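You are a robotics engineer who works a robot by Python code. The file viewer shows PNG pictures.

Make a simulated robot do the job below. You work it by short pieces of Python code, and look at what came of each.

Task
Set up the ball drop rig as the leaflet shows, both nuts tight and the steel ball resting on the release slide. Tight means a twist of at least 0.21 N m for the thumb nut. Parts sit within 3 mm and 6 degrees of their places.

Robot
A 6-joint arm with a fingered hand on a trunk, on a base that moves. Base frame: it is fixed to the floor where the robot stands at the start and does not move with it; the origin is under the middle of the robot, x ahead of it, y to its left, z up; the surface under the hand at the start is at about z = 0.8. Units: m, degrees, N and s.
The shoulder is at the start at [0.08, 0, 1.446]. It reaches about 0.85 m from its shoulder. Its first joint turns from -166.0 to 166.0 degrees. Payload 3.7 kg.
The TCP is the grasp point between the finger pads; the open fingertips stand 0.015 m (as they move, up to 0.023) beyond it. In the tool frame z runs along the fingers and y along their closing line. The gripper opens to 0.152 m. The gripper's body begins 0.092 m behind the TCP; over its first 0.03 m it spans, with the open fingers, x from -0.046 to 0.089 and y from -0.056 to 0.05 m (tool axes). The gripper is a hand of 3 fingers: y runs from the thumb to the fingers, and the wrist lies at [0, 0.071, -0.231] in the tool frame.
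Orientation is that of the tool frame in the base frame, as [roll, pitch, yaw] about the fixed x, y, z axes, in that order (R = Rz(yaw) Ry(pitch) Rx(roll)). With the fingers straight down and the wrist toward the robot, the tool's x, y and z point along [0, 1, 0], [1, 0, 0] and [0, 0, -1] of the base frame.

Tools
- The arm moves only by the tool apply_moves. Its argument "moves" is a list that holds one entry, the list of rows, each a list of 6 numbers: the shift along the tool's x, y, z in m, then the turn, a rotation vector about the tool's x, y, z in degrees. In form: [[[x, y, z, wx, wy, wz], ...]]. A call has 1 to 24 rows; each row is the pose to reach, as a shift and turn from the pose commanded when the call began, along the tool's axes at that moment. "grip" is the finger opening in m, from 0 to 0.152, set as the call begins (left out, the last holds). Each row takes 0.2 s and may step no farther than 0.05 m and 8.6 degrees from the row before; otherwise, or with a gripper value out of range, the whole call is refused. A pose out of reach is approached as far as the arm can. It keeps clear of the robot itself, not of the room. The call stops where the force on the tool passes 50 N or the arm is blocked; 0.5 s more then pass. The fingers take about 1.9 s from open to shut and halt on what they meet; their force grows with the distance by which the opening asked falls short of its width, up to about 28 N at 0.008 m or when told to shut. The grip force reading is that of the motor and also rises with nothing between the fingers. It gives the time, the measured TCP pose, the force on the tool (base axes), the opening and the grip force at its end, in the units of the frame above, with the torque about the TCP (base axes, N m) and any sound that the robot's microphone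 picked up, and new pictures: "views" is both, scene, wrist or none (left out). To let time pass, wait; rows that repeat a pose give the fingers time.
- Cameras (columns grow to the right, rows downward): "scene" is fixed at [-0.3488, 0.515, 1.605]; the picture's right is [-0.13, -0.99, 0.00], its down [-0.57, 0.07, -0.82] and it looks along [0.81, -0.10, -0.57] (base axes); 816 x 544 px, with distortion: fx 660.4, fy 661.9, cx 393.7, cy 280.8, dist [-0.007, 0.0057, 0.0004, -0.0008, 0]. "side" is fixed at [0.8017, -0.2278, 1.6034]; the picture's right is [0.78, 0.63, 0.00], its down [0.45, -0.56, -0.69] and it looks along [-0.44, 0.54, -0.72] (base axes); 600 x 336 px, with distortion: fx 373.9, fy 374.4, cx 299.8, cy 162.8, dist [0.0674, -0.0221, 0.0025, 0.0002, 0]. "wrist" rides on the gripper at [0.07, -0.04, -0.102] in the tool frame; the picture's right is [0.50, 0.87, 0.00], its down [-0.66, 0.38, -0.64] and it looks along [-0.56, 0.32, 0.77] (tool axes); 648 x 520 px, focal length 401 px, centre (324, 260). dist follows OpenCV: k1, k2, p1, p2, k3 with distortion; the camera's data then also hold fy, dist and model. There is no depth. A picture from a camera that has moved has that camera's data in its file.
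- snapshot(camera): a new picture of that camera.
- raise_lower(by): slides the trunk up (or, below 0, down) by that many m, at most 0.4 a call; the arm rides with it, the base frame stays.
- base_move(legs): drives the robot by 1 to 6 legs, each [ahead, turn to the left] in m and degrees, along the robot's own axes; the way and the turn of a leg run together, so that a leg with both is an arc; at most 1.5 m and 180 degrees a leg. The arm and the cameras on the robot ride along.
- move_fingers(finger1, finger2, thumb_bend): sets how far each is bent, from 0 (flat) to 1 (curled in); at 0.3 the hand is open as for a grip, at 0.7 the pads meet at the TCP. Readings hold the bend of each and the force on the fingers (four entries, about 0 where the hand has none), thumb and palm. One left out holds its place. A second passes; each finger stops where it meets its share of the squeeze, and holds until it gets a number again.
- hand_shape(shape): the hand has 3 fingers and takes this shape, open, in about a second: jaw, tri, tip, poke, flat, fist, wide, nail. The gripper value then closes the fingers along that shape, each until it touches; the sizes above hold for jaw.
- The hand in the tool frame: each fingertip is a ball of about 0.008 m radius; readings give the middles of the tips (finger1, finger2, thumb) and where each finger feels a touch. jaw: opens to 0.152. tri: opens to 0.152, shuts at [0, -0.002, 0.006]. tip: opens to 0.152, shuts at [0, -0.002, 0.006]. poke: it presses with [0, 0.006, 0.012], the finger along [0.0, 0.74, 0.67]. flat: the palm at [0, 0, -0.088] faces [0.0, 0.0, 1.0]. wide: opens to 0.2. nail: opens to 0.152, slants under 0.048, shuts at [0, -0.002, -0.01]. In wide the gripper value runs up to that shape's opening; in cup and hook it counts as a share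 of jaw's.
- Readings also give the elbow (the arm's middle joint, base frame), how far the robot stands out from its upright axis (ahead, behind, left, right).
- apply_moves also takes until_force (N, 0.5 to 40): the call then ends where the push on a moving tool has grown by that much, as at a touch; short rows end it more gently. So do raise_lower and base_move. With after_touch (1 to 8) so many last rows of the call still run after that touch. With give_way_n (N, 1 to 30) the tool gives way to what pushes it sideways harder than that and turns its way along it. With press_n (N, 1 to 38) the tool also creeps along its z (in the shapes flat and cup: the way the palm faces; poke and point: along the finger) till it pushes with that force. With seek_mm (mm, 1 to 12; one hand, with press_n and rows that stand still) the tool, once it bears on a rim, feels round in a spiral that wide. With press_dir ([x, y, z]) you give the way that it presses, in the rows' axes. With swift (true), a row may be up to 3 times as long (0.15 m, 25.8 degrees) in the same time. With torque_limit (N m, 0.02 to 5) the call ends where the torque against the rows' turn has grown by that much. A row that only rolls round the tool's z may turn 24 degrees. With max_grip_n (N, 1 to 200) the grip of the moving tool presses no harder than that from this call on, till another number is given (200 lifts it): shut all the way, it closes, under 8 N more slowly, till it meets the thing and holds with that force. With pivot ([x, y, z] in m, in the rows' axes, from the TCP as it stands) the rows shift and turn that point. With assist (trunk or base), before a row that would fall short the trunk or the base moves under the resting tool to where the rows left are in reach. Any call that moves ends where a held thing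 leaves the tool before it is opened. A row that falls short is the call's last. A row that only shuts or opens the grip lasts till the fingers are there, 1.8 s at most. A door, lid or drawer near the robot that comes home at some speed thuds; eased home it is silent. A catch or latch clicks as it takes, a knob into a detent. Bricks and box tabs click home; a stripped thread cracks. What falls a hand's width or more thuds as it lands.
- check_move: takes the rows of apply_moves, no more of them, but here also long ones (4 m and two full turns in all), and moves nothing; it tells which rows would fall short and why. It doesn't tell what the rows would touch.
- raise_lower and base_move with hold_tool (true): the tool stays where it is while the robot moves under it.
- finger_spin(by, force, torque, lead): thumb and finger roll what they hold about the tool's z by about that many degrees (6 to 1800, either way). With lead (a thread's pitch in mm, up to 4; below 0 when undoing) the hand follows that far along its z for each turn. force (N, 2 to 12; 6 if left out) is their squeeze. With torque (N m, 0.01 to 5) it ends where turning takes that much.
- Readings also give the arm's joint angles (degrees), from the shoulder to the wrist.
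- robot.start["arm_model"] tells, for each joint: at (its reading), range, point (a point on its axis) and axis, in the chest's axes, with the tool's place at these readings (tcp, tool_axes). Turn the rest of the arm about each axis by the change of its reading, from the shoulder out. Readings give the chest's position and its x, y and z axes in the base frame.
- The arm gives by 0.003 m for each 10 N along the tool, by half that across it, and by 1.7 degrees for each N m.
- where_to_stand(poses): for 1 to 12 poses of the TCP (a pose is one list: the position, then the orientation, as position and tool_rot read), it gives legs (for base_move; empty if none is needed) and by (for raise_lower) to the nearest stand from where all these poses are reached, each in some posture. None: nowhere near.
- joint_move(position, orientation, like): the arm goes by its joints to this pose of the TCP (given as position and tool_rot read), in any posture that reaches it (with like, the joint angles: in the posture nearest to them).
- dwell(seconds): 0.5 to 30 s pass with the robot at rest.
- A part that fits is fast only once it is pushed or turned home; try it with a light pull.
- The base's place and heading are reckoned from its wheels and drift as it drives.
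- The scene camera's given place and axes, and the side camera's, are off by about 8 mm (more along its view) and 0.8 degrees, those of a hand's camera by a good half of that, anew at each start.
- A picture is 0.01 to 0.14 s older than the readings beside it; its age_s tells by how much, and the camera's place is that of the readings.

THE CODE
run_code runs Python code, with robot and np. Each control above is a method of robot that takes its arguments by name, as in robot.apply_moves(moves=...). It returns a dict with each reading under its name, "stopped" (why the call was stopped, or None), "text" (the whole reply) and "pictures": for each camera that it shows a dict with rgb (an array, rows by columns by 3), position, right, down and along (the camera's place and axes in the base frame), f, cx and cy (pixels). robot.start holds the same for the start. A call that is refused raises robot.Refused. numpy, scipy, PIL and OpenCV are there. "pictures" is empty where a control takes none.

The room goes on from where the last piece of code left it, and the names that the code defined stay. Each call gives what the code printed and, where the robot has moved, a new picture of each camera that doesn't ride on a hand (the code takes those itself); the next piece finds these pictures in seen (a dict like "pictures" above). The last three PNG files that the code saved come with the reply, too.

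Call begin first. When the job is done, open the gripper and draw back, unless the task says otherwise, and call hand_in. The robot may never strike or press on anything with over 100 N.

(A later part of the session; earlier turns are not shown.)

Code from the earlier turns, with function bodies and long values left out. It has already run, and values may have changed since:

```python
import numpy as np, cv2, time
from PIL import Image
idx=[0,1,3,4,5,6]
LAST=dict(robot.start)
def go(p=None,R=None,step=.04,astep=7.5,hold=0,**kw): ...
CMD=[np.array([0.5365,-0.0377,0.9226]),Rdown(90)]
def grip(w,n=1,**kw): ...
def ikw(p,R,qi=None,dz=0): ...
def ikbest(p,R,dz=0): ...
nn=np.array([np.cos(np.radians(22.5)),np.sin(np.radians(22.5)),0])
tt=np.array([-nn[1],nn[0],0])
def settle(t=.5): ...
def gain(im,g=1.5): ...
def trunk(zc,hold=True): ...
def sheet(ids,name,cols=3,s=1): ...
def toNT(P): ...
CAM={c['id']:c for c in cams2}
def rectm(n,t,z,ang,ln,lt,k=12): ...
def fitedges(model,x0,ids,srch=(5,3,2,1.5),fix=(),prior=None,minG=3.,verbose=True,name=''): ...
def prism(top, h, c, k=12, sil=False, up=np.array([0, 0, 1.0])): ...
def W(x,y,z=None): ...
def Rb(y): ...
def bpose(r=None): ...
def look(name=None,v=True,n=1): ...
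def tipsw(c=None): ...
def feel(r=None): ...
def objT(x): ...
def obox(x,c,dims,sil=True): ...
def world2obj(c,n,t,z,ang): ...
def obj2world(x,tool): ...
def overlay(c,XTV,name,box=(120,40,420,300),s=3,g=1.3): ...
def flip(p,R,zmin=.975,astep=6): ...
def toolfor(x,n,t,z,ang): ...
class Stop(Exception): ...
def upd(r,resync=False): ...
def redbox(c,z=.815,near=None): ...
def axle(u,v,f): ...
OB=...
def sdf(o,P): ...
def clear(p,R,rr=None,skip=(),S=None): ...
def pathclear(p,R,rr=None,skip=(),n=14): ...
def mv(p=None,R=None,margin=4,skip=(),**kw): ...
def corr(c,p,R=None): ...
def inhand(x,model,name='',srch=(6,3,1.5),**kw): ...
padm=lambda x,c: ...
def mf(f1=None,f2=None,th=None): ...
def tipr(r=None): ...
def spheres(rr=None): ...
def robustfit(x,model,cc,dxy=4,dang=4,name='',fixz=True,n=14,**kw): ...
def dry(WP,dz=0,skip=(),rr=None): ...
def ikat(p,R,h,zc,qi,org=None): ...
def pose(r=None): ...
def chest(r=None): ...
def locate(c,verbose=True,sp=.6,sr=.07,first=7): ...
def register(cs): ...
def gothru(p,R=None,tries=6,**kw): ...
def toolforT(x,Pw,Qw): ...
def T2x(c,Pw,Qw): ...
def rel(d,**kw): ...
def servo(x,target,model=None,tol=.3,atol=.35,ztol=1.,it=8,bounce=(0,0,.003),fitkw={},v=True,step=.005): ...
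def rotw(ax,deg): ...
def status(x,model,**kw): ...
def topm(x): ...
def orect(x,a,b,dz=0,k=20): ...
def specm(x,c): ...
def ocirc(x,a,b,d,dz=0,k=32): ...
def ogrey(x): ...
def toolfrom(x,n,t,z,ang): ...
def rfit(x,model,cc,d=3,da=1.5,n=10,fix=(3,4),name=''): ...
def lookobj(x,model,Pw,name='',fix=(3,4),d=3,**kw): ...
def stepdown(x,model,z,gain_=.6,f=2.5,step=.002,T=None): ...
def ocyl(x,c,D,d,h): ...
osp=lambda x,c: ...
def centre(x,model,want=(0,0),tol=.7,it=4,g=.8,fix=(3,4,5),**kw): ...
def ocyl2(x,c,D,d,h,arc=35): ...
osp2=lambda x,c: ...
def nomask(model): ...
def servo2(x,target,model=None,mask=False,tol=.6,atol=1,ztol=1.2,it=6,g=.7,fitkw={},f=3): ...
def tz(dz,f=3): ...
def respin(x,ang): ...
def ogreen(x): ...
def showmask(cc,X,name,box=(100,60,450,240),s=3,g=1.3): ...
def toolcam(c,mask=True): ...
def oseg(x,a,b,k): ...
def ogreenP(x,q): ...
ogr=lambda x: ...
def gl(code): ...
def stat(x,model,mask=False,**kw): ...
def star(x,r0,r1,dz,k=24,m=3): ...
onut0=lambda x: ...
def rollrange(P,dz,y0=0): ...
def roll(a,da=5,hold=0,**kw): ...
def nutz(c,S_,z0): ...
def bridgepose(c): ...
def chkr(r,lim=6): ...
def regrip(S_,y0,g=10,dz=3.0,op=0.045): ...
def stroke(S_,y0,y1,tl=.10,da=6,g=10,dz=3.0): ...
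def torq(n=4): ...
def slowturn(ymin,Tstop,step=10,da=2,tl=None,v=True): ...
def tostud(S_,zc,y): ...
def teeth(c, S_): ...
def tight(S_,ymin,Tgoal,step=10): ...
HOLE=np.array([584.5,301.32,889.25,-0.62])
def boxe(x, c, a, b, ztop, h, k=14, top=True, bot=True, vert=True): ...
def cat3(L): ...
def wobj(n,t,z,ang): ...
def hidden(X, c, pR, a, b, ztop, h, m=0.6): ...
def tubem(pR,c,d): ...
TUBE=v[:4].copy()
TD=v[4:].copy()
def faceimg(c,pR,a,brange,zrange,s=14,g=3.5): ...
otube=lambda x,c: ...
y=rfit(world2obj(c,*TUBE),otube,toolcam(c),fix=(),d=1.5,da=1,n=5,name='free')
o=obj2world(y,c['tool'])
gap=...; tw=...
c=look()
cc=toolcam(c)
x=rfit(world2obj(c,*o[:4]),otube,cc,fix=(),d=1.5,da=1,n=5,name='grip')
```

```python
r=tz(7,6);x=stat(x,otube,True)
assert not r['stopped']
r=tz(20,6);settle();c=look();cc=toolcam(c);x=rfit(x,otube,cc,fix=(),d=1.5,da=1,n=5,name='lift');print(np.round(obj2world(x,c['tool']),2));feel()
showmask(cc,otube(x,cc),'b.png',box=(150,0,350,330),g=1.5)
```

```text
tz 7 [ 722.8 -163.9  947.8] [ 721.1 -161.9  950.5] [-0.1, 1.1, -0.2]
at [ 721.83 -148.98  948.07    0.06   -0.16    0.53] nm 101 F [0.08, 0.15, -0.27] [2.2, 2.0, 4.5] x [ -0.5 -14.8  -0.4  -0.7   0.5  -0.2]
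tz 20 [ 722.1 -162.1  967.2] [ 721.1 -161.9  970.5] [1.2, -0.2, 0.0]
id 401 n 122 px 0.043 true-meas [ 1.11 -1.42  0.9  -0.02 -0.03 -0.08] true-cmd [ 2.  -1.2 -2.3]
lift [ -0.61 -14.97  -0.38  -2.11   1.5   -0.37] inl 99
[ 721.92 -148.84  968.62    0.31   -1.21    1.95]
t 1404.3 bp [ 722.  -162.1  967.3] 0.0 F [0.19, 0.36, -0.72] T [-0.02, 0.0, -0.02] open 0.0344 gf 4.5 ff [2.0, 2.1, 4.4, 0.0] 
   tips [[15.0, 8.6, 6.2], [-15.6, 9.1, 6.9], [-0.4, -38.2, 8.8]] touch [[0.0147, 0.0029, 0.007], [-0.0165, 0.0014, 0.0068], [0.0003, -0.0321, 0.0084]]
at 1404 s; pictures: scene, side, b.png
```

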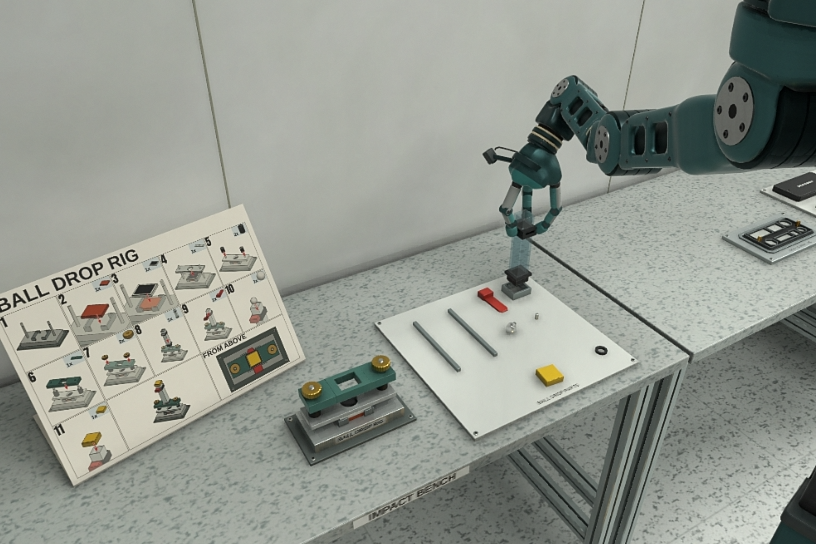

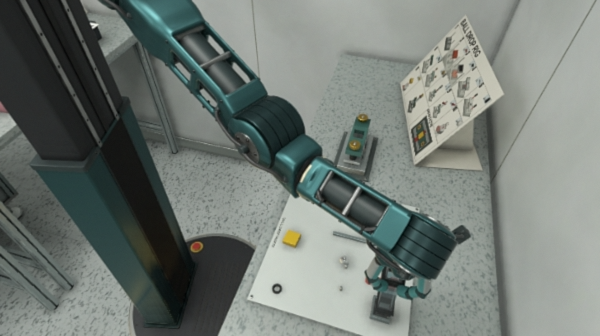

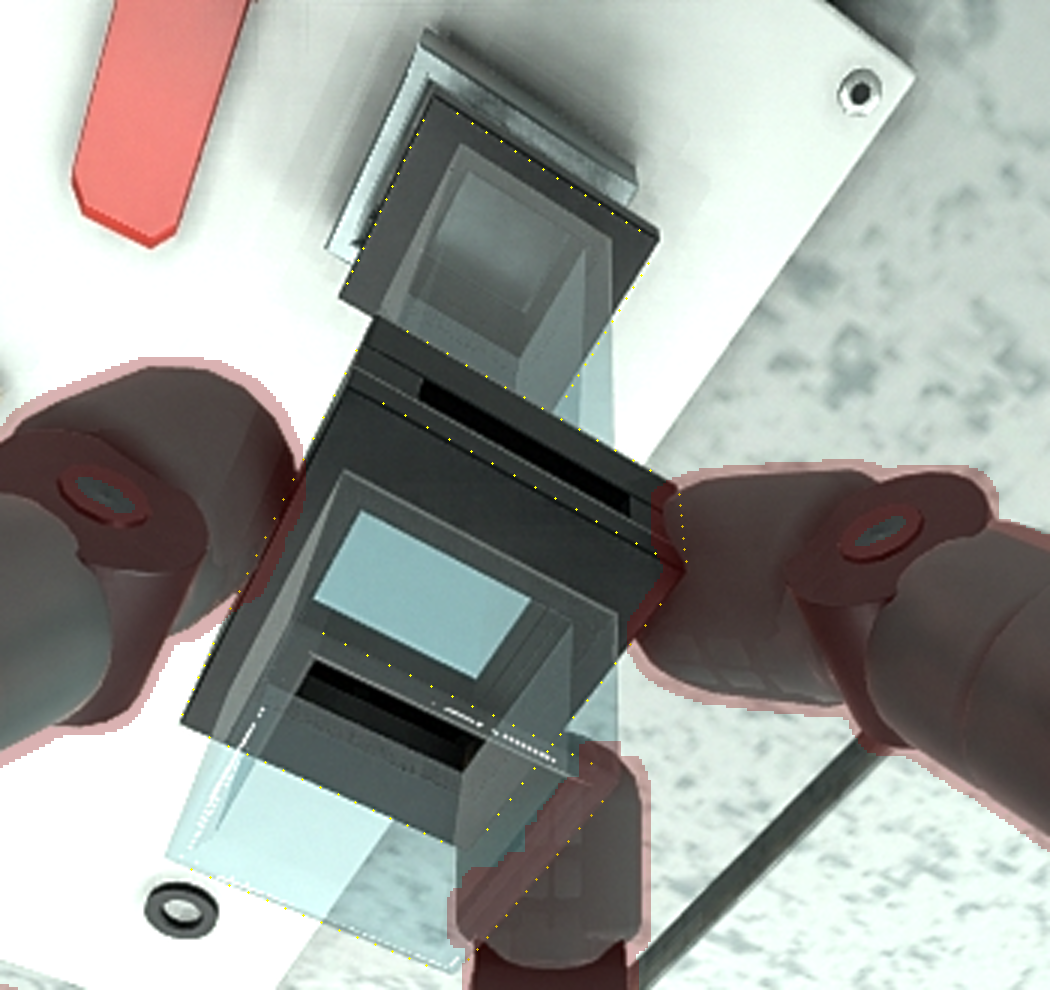

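```python
for k in ('tube','head'): OB.pop(k,None)
settle(3);x=stat(x,otube,True)
tz(70,None);x=stat(x,otube,True)
sc=robot.snapshot(camera='scene')['pictures']['scene'];sd=robot.snapshot(camera='side')['pictures']['side']
cc=toolcam(stat.c)
a_=cv2.resize(gain(sc['rgb'][170:310,480:570],1.2),None,fx=6,fy=6,interpolation=cv2.INTER_CUBIC)
b_=overlay(cc,otube(x,cc),None,box=(250,10,140,140),s=6,g=1.6)
Image.fromarray(np.hstack([a_,b_])).save('b.png')
```

```text
at [ 721.99 -148.86  968.74    0.21   -1.53    1.64] nm 123 F [-0.03, -0.37, -0.76] [2.1, 2.1, 4.2] x [ -0.5 -14.9  -0.5  -1.8   1.8  -0.3]
tz 70 [ 722.7 -163.  1037.2] [ 721.1 -161.9 1040.5] [1.3, -0.3, -0.4]
at [ 721.78 -148.96 1038.85    0.24   -1.23    1.7 ] nm 94 F [0.19, -0.07, -0.23] [2.1, 2.0, 4.3] x [ -0.6 -14.9  -0.4  -1.8   1.5  -0.3]
at 1410 s; pictures: scene, side, b.png
```

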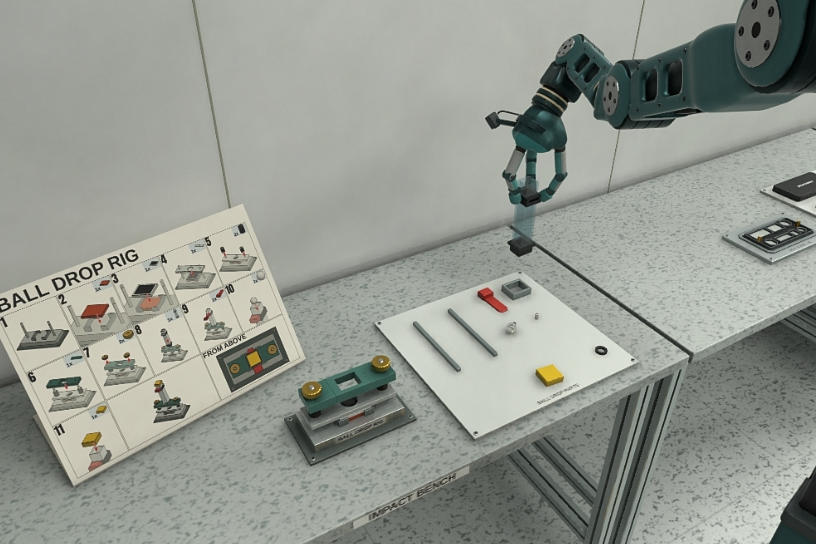

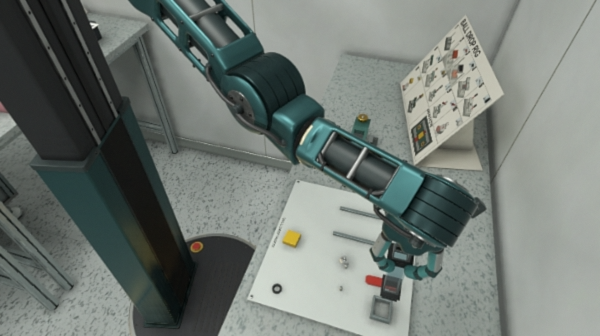

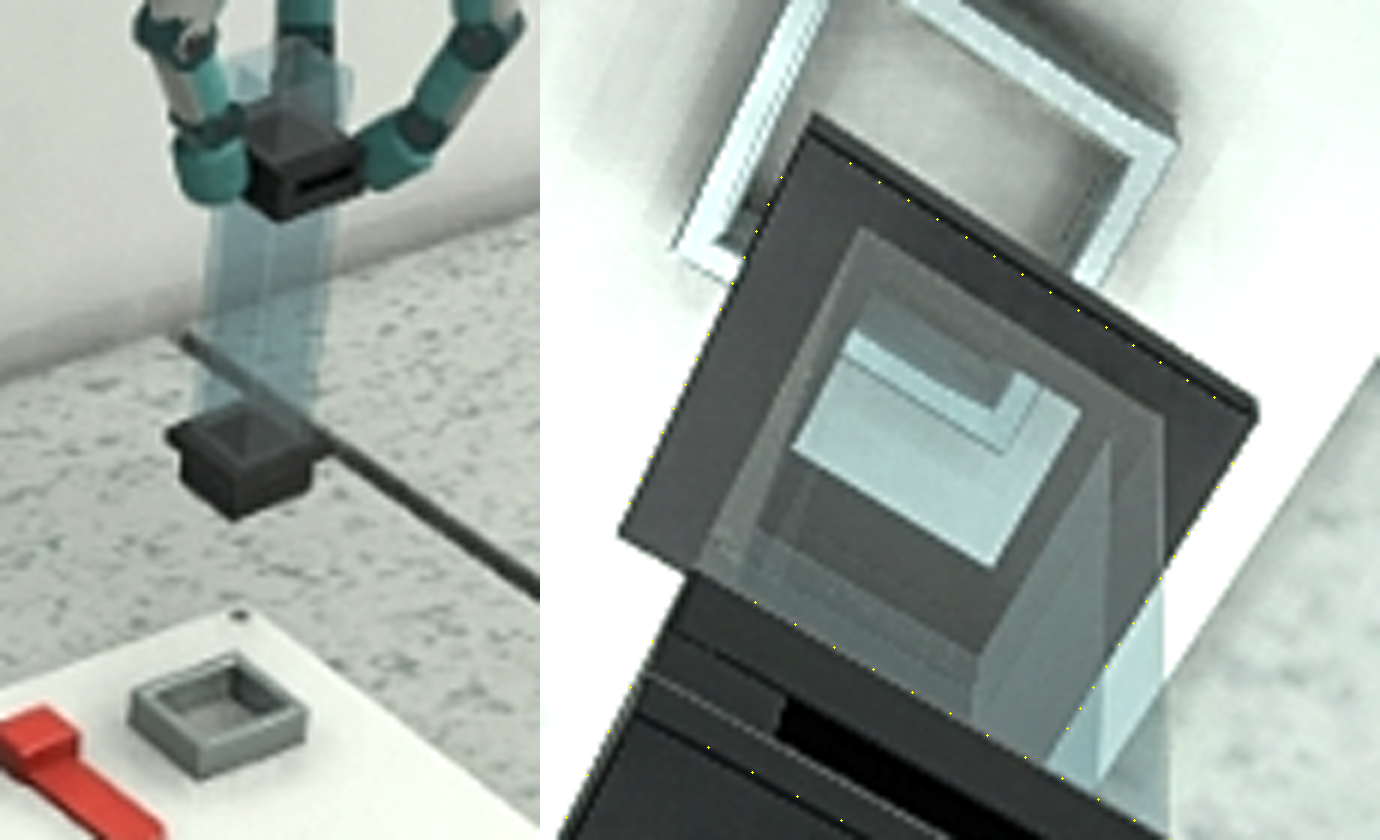

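```python
def tubem2(pR,c,d,th=4.):
    H=boxe(pR,c,d[0],d[1],0,d[2]);p,R=pR
    cs=[p+R@np.array([sa*d[3]/2,sb*d[4]/2,-d[5]])/1000 for sa,sb in((1,1),(-1,1),(-1,-1),(1,-1),(1,1))]
    Fl=list(prism(cs,th/1000,c,k=20,sil=True,up=R[:,2]))
    Fl[2]=Fl[2]&~hidden(Fl[0],c,pR,d[0],d[1],0,d[2],1.5)
    return cat3([H,Fl,boxe(pR,c,d[7],d[7],d[8],1,bot=False,vert=False)])
v=fitedges(lambda v,c:tubem2(objT(v[:6]),c,TD,v[6]),np.r_[x,4.],[cc],srch=(2,1.5),name='th')
FTH=v[6];otube=lambda x,c: tubem2(objT(x),c,TD,FTH);xt=v[:6].copy()
pt,Rt=toolfor(xt,HOLE[0],HOLE[1],1058,HOLE[3]);print(toNT(pt)*1000,LAST['chest position'])
dry([(W(660,0,1056),Rb(-5)),(pt,Rt),(pt-[0,0,.03],Rt)],dz=1.478-LAST['chest position'][2])
```

```text
th [ -0.62 -14.92  -0.36  -1.83   1.49  -0.32   8.41] n [148] med px 0.09
[ 584.8661  286.4164 1057.1513] [0.1286, 0.0382, 1.4604]
[ 660.   -0. 1056.] [  23.   30.   87.   44. -113.  105.] [('sock', 194.6), ('slide', 204.6), ('ball', 208.2)]
[ 585.  286. 1057.] [-15.  27.  93.  36. -95. 131.] [('nutR', 133.2), ('studR', 134.1), ('nutL', 136.1)]
[ 585.  286. 1027.] [-15.  25.  89.  36. -91. 128.] [('nutR', 105.3), ('nutL', 106.5), ('studR', 108.5)]
at 1410 s; pictures: none, as the robot has not moved
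```

```python
FTH=6.
tz(17,None)
mv(W(660,0,1056),Rb(-5),step=.02)
mv(pt,Rt,step=.02)
PLUG=134.2
def foot(o,L=PLUG): return np.round(o[:2]-L*np.radians(o[4:6]),2),round(o[2]-L,1)
xt=stat(xt,otube,True);print(foot(stat.o))
cc=toolcam(stat.c);showmask(cc,otube(xt,cc),'b.png',box=(150,0,350,330),g=1.5)
```

```text
tz 17 [ 722.5 -163.7 1054.4] [ 721.1 -161.9 1057.5] [-0.6, 0.7, -1.0]
fail at 8 / 8 [  23.   30.   88.   44. -114.  105.] 0.0
Traceback (most recent call last):
  File "code179", line 4, in <module>
    mv(W(660,0,1056),Rb(-5),step=.02)
    ~~^^^^^^^^^^^^^^^^^^^^^^^^^^^^^^^
  File "code43", line 39, in mv
    if cartok(p,R,verbose=True) is None: raise Exception('unreachable %s'%(toNT(p),))
                                         ^^^^^^^^^^^^^^^^^^^^^^^^^^^^^^^^^^^^^^^^^^^^
Exception: unreachable [ 0.66  -0.     1.056]
at 1411 s; pictures: scene, side
```

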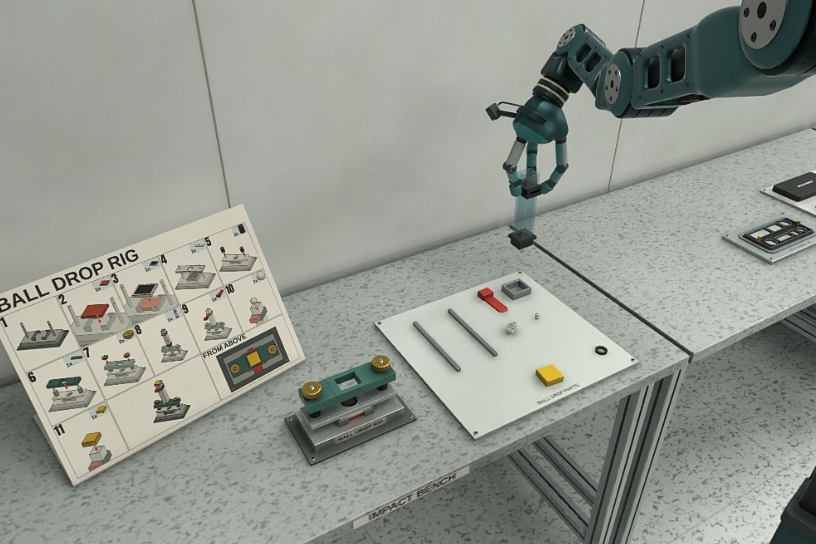

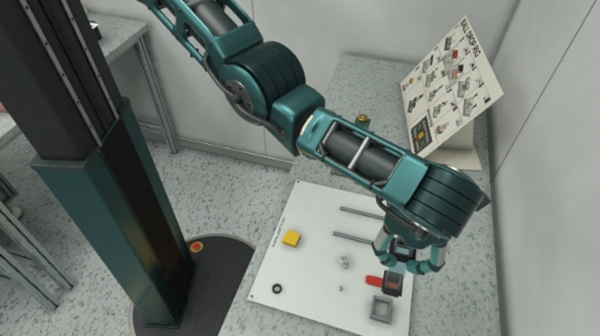

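```python
mv(W(680,-20,1056),Rb(-18),step=.02)
mv(W(620,180,1058),Rb(-10),step=.02)
mv(pt+[0,0,.002],Rt,step=.02)
PLUG=134.2
def foot(o,L=PLUG): return np.round(o[:2]-L*np.radians(o[4:6]),2),round(o[2]-L,1)
xt=stat(xt,otube,True);print(foot(stat.o))
cc=toolcam(stat.c);showmask(cc,otube(xt,cc),'b.png',box=(150,0,350,330),g=1.5)
```

```text
at [ 583.69  301.85 1055.57   -0.46   -0.47    0.06] nm 229 F [0.06, -0.16, -0.81] [2.2, 2.1, 4.2] x [ -0.6 -14.9   0.1  -1.9   1.8  -0.2]
(array([584.8 , 301.71]), np.float64(921.4))
at 1417 s; pictures: scene, side, b.png
```

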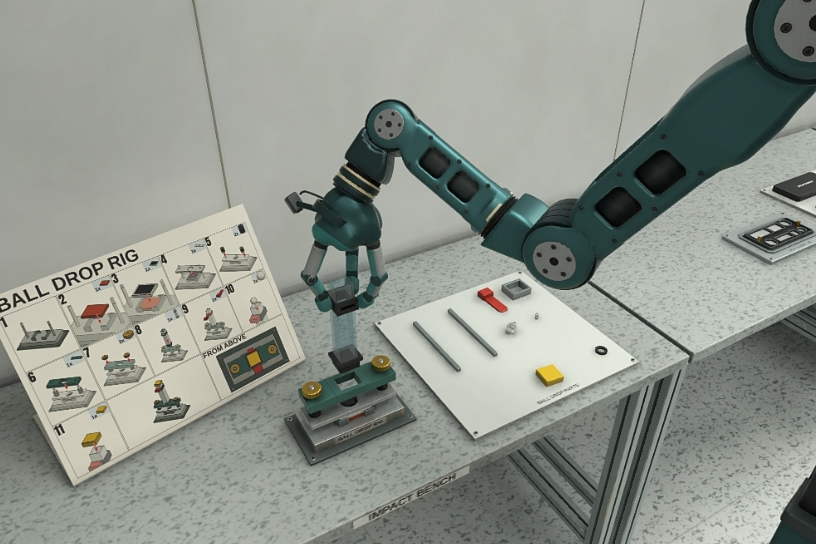

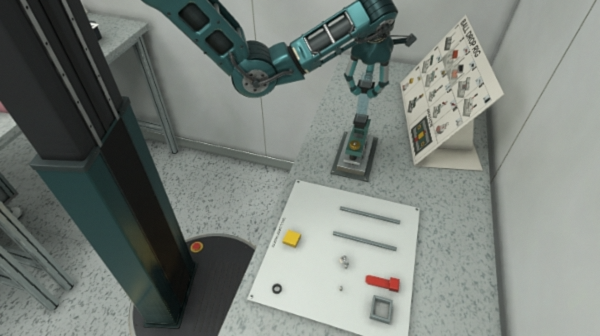

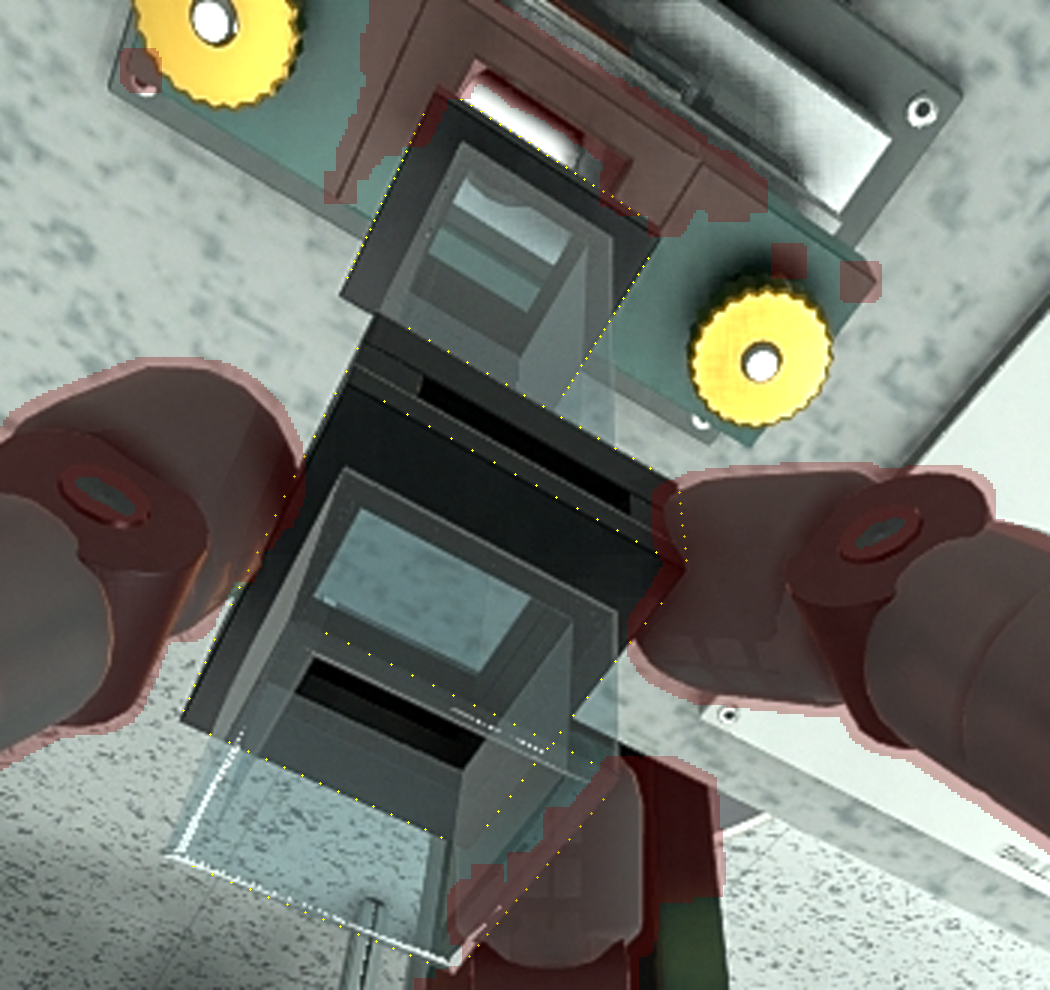

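```python
FM_T=toolcam(CAM[max(k for k in CAM if CAM[k]['id']==403)])['fm'] if 403 in CAM else True
xt=np.array([-.6,-14.9,-.2,-1.85,1.62,-.28])
r=tz(-27,2);stat(xt,None);ft=foot(stat.o);print(ft)
for k in range(4):
    e=ft[0]-HOLE[:2]
    if np.hypot(*e)<.5: break
    go(CMD[0]+[0,0,.002]);go(CMD[0]-W(e[0]*.6,e[1]*.6,2),until_force=2);stat(xt,None);ft=foot(stat.o);print(ft)
y=fitedges(otube,xt,[toolcam(stat.c,FM_T)],srch=(2,1.5),name='x')
overlay(stat.c,[rectm(*HOLE,28.9,34.7),rectm(*HOLE,43.8,150)],'b.png',box=(200,0,250,170),s=5,g=1.6)
```

```text
tz -27 [ 585.5  287.9 1027.1] [ 584.9  286.4 1032.2] [-0.5, 0.4, -0.3]
at [ 584.27  302.12 1028.87   -0.43   -0.25   -0.01] nm 206 F [-0.17, 0.01, -1.12] [2.1, 2.1, 4.2] x [ -0.6 -14.9  -0.2  -1.8   1.6  -0.3]
(array([584.85, 302.14]), np.float64(894.7))
at [ 583.75  301.16 1028.     -0.43   -0.24   -0.  ] nm 198 F [0.21, -0.21, -0.98] [2.0, 2.1, 4.2] x [ -0.6 -14.9  -0.2  -1.8   1.6  -0.3]
(array([584.32, 301.16]), np.float64(893.8))
x [ -0.64 -14.94   0.02  -1.87   1.39  -0.21] n [137] med px 0.16
at 1422 s; pictures: scene, side, b.png
```

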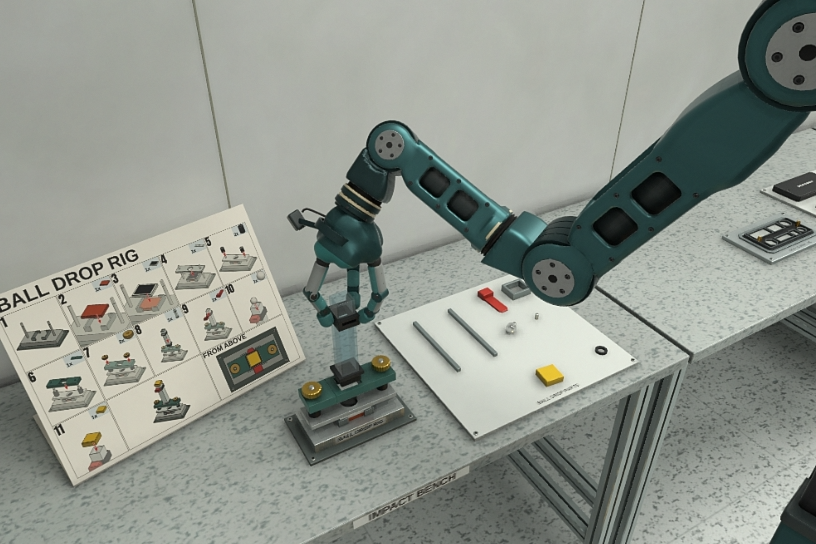

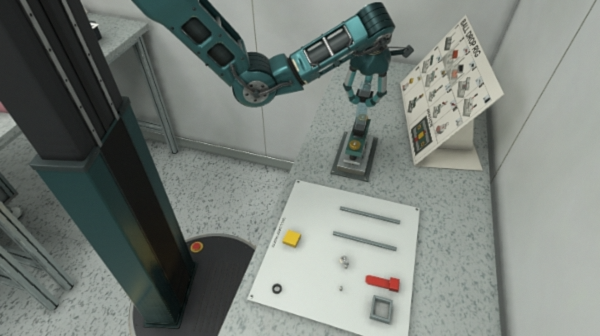

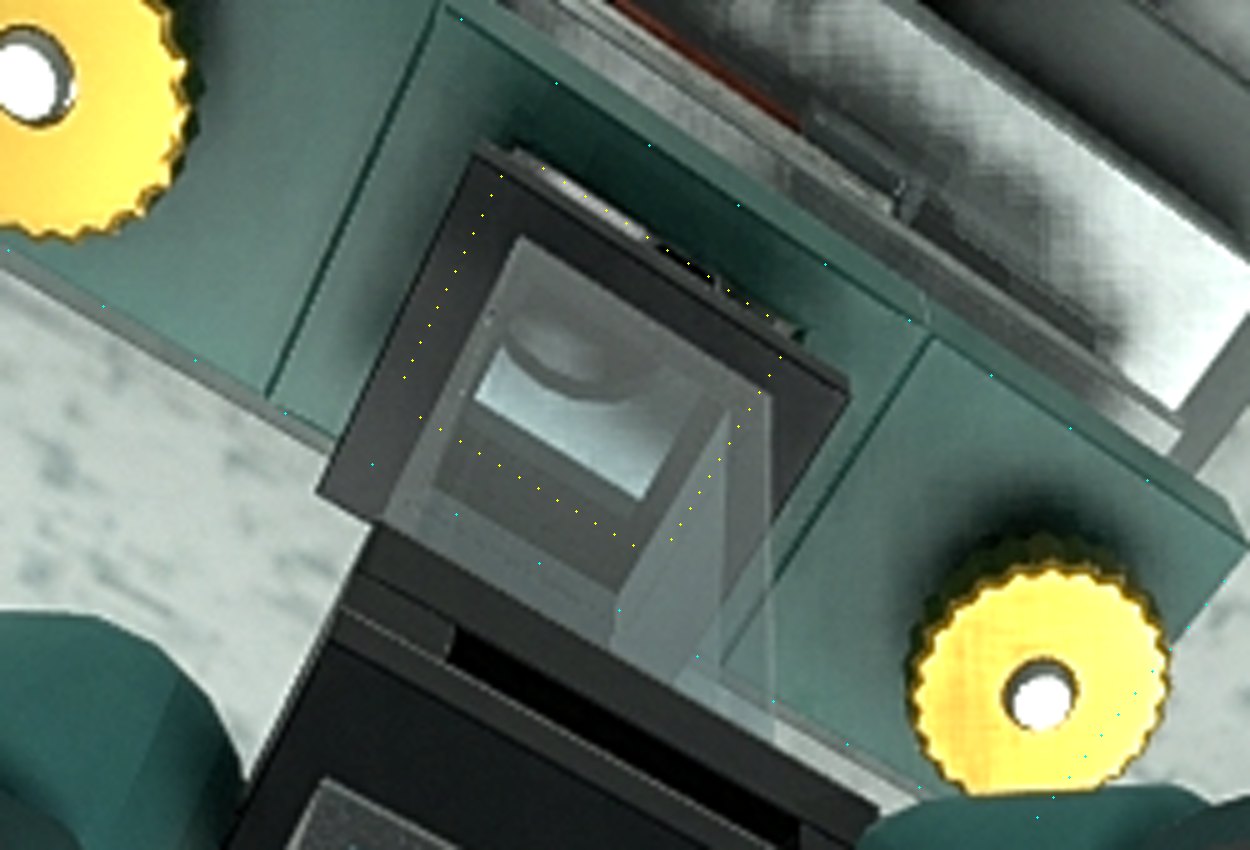

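```python
r=tz(-10,2);y=stat(y,otube,FM_T);print(foot(stat.o))
if not r['stopped']:
    r=tz(-14,2.5);y=stat(y,otube,FM_T);print(foot(stat.o))
feel()
cc=toolcam(stat.c,FM_T);showmask(cc,otube(y,cc),'b.png',box=(150,0,350,330),g=1.5)
```

```text
tz -10 [ 584.5  287.4 1017.9] [ 584.7  285.9 1022.2] [-1.0, 0.2, -0.4]
at [ 584.35  300.98 1017.77    0.26    0.23   -0.16] nm 205 F [-0.11, -0.07, -0.66] [1.1, 1.7, 2.9] x [ -0.2 -14.6   0.3  -1.7   1.2  -1. ]
(array([583.81, 301.35]), np.float64(883.6))
STOP the force on the tool changed by as much as was asked; the commanded pose is now the measured one
tz -14 [ 584.9  286.  1006.3] [ 584.9  286.  1006.3] [0.5, 0.7, 0.6]
at [ 584.22  301.04 1007.34    0.11    0.54   -0.12] nm 194 F [0.16, -0.16, 0.31] [1.2, 1.9, 3.0] x [ -0.3 -14.7   0.1  -1.8   0.8  -0.8]
(array([582.96, 301.33]), np.float64(873.1))
t 1425.8 bp [ 584.7  285.9 1006.4] -0.7 F [0.16, -0.16, 0.31] T [0.01, 0.02, -0.02] open 0.0329 gf 3.4 ff [1.2, 1.9, 3.0, 0.0] 
   tips [[15.8, 9.3, 6.2], [-15.6, 9.0, 7.1], [0.1, -36.0, 7.7]] touch [[0.0164, 0.0022, 0.0061], [-0.0157, 0.0025, 0.007], [0.0004, -0.0316, 0.0079]]
at 1426 s; pictures: scene, side, b.png
```

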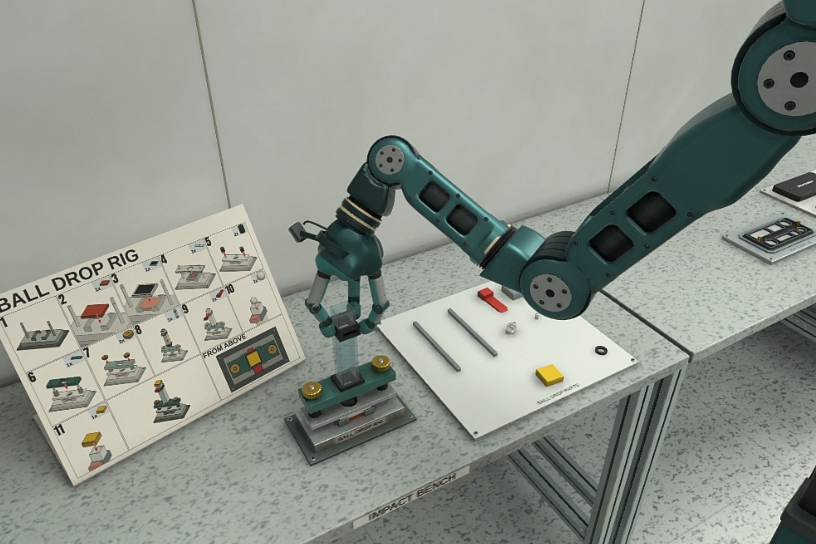

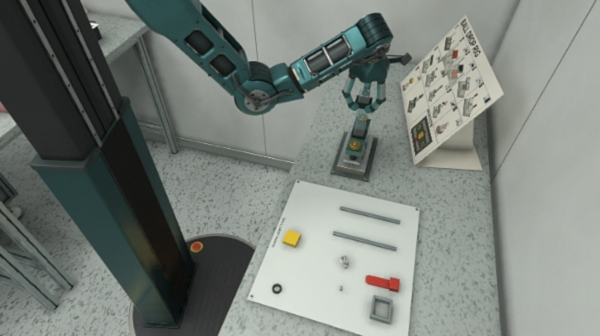

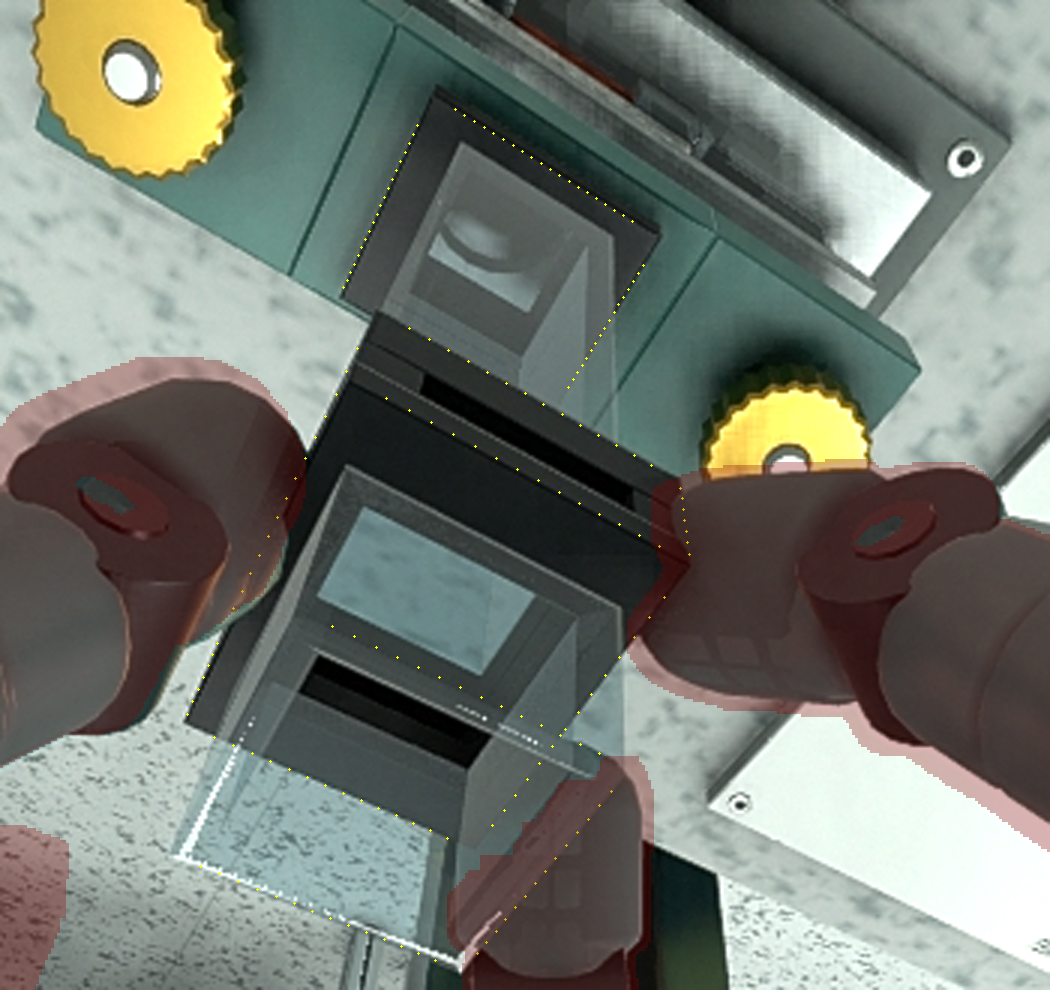

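```python
mf(None,None,0.47);feel()
r=gothru(CMD[0]+W(0,-6,0),step=.003);feel()
tz(48,4)
OB['tube']=('b',584.5,301.3,-.3,28.5,28.5,889,1031.5);OB['head']=('b',584.5,301.3,-.3,42,34,990,1007.5);OB['flange']=('b',584.5,301.3,-.3,36,42,889,896)
print(LAST['chest position'],np.round(bpose()[0]))
mv(CMD[0]+[0,0,.012]);grip(.11)
mv(W(584.5,301.3,1070),Rb(-25))
c1=look('a.png')
mv(W(584.5,301.3,1070),Rb(25))
c2=look()
v=fitedges(lambda v,c:tubem2((W(*v[:3]),rotw(tt,v[4])@rotw(nn,-v[5])@wobj(0,0,0,v[3])[1]),c,TD,6.3),np.r_[584.4,301.1,1007,-.3,0,0],[c1,c2],srch=(3,2,1.5),name='tube')
def tubeW(v): return W(*v[:3]),rotw(tt,v[4])@rotw(nn,-v[5])@wobj(0,0,0,v[3])[1]
Image.fromarray(np.hstack([overlay(k,tubem2(tubeW(v),k,TD,6.3),None,box=(250,20,160,220),s=4,g=1.5) for k in (c1,c2)])).save('b.png')
```

```text
t 1426.9 bp [ 584.7  285.8 1006.4] -0.7 F [0.06, -0.23, -0.04] T [-0.01, 0.0, 0.03] open 0.0508 gf 0.0 ff [0.0, 0.2, 0.0, 0.0] 
   tips [[15.2, 9.5, 4.9], [-14.9, 9.4, 5.8], [-0.4, -54.7, 7.5]] touch None  
t 1427.7 bp [ 584.3  279.8 1005.3] -0.7 F [-0.5, -0.1, 0.3] T [0.07, -0.02, -0.02] open 0.0489 gf 0.0 ff [0.0, 0.0, 0.1, 0.0] 
   tips [[15.2, 9.5, 4.9], [-14.9, 9.4, 5.8], [-0.7, -52.6, 6.9]] touch None  
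tz 48 [ 585.2  280.5 1054.2] [ 584.9  280.  1054.3] [0.6, 0.2, 0.5]
[0.128, 0.038, 1.4791] [ 585.  281. 1054.]
id 409 n 143 px 0.026 true-meas [ 0.05  1.14  0.12 -0.03 -0.05  0.01] true-cmd [-1.3 -0.2 -0.6]
id 410 n 145 px 0.032 true-meas [-0.31 -1.25 -0.4  -0.   -0.03  0.15] true-cmd [-1.7  0.1 -0.7]
tube [ 584.58  301.48 1007.56   -0.62    0.49   -0.08] n [177, 147] med px 0.23
at 1437 s; pictures: scene, side, a.png, b.png
```

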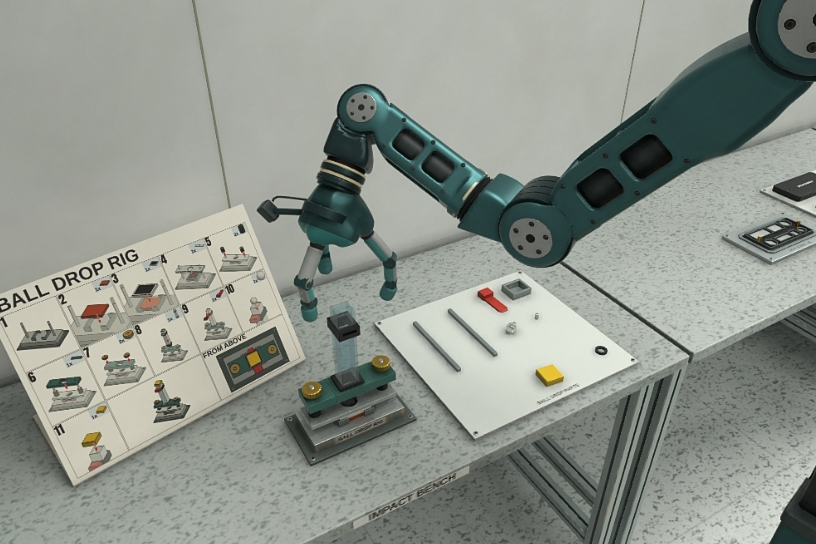

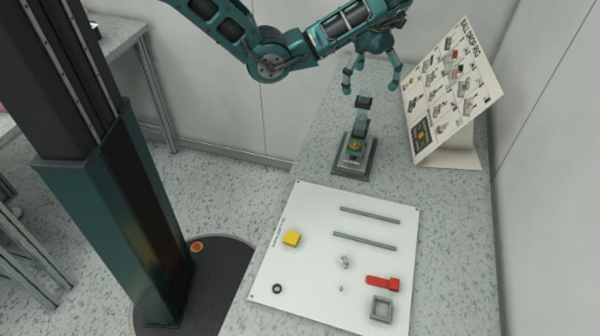

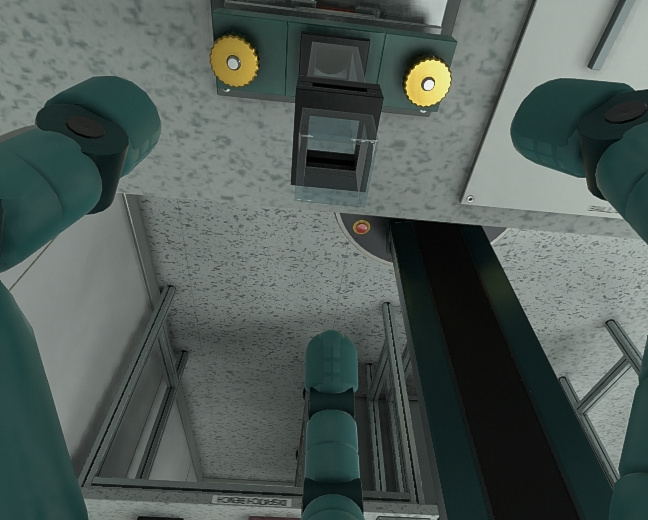

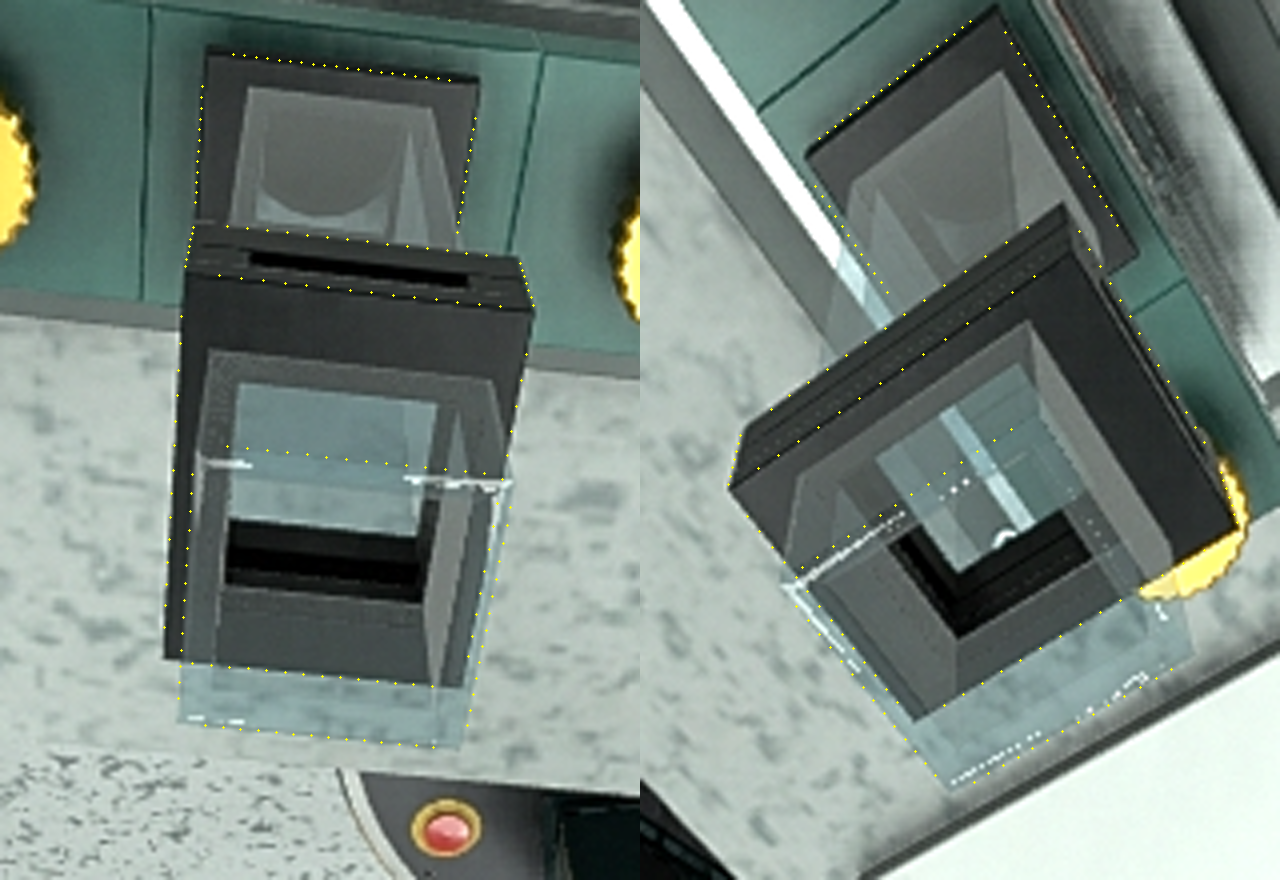

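```python
HEAD=np.array([584.5,301.4,1007.4,-.6])
zc=LAST['chest position'][2]
def rr2(P,z_,y0):
    q,e=ikbest(P,Rb(y0),z_-zc) if False else ikw(P,Rb(y0),[20,25,0,85,30,-80,120],z_-zc)
    if e>.2: return None
    out=[]
    for sg in (1,-1):
        qq=q.copy();y=y0
        while abs(y)<200:
            q2,e=ikw(P,Rb(y+sg*3),qq,z_-zc)
            if e>.2 or q2[5]<-112.5 or abs(q2[6])>169 or q2[3]<20: break
            y+=sg*3;qq=q2
        out.append((y,np.round(qq[idx]).tolist()))
    return out
for z_ in (1.30,1.36,1.42): print('pick',z_,rr2(W(746,-86,825),z_,-60))
for P in ((530,50),(560,40),(600,-20),(640,46)):
    for z_ in (1.38,1.43,1.47): print(P,z_,rr2(W(*P,826),z_,-20))
for n_ in (490,550): print('slot',n_,rr2(W(n_,302,1015),1.475,-10))
```

```text
pick 1.3 [(-6, [30.0, 55.0, 26.0, 39.0, -90.0, 76.0]), (-90, [24.0, 32.0, 71.0, 8.0, -64.0, 168.0])]
pick 1.36 [(-30, [30.0, 49.0, 24.0, 42.0, -69.0, 89.0]), (-90, [24.0, 32.0, 58.0, 9.0, -51.0, 166.0])]
pick 1.42 None
(530, 50) 1.38 [(19, [17.0, 7.0, 92.0, 40.0, -112.0, 79.0]), (-74, [7.0, -8.0, 110.0, 7.0, -63.0, 169.0])]
(530, 50) 1.43 [(37, [15.0, 11.0, 76.0, 33.0, -112.0, 57.0]), (-74, [7.0, -7.0, 98.0, 8.0, -52.0, 167.0])]
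(530, 50) 1.47 [(73, [9.0, 19.0, 56.0, 14.0, -112.0, 22.0]), (-74, [7.0, -6.0, 88.0, 10.0, -43.0, 165.0])]
(560, 40) 1.38 [(19, [18.0, 13.0, 85.0, 39.0, -111.0, 77.0]), (-74, [10.0, -3.0, 105.0, 9.0, -63.0, 166.0])]
(560, 40) 1.43 [(43, [15.0, 18.0, 66.0, 29.0, -112.0, 49.0]), (-77, [9.0, -3.0, 94.0, 7.0, -52.0, 168.0])]
(560, 40) 1.47 [(202, [-4.0, 9.0, 71.0, -41.0, -79.0, -87.0]), (-77, [9.0, -1.0, 83.0, 9.0, -43.0, 167.0])]
(600, -20) 1.38 [(19, [26.0, 22.0, 72.0, 36.0, -112.0, 67.0]), (-83, [19.0, 4.0, 97.0, 9.0, -62.0, 166.0])]
(600, -20) 1.43 [(70, [19.0, 33.0, 40.0, 10.0, -112.0, 14.0]), (-86, [18.0, 4.0, 86.0, 8.0, -51.0, 168.0])]
(600, -20) 1.47 [(40, [23.0, 37.0, 23.0, 24.0, -93.0, 34.0]), (-86, [18.0, 5.0, 75.0, 9.0, -41.0, 166.0])]
(640, 46) 1.38 [(43, [14.0, 34.0, 50.0, 30.0, -112.0, 50.0]), (-74, [10.0, 11.0, 88.0, 9.0, -60.0, 166.0])]
(640, 46) 1.43 [(43, [14.0, 43.0, 20.0, 27.0, -93.0, 40.0]), (-77, [9.0, 11.0, 76.0, 8.0, -48.0, 168.0])]
(640, 46) 1.47 [(10, [17.0, 37.0, 22.0, 40.0, -75.0, 60.0]), (-77, [9.0, 13.0, 65.0, 9.0, -39.0, 166.0])]
slot 490 [(41, [-24.0, 21.0, 94.0, 43.0, -111.0, 103.0]), (-31, [-31.0, 10.0, 110.0, 10.0, -81.0, 167.0])]
slot 550 [(44, [-19.0, 30.0, 78.0, 43.0, -111.0, 93.0]), (-37, [-26.0, 17.0, 100.0, 9.0, -78.0, 167.0])]
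at 1437 s; pictures: none, as the robot has not moved
```

```python
mv(W(600,200,1075),Rb(-10))
mv(W(680,-20,1000),Rb(-35))
trunk(1.34)
grip(0.07)
mv(W(715,-86,890),Rb(-30));s1=look('a.png')
mv(W(735,-86,875),Rb(-60));s2=look()
mv(W(746,-86,862),Rb(-87));s3=look('b.png')
sheet([s1['id'],s2['id'],s3['id']],'c.png',cols=3)
```

```text
id 411 few matches 0
id 412 n 25 px 0.064 true-meas [-0.08  0.52 -0.19 -0.02  0.03  0.05] true-cmd [ 0.1  1.3 -0.3]
id 413 n 211 px 0.025 true-meas [-0.9  -0.64 -0.58  0.03 -0.02  0.03] true-cmd [-0.1  0.9 -0.1]
at 1450 s; pictures: scene, side, a.png, b.png, c.png
```

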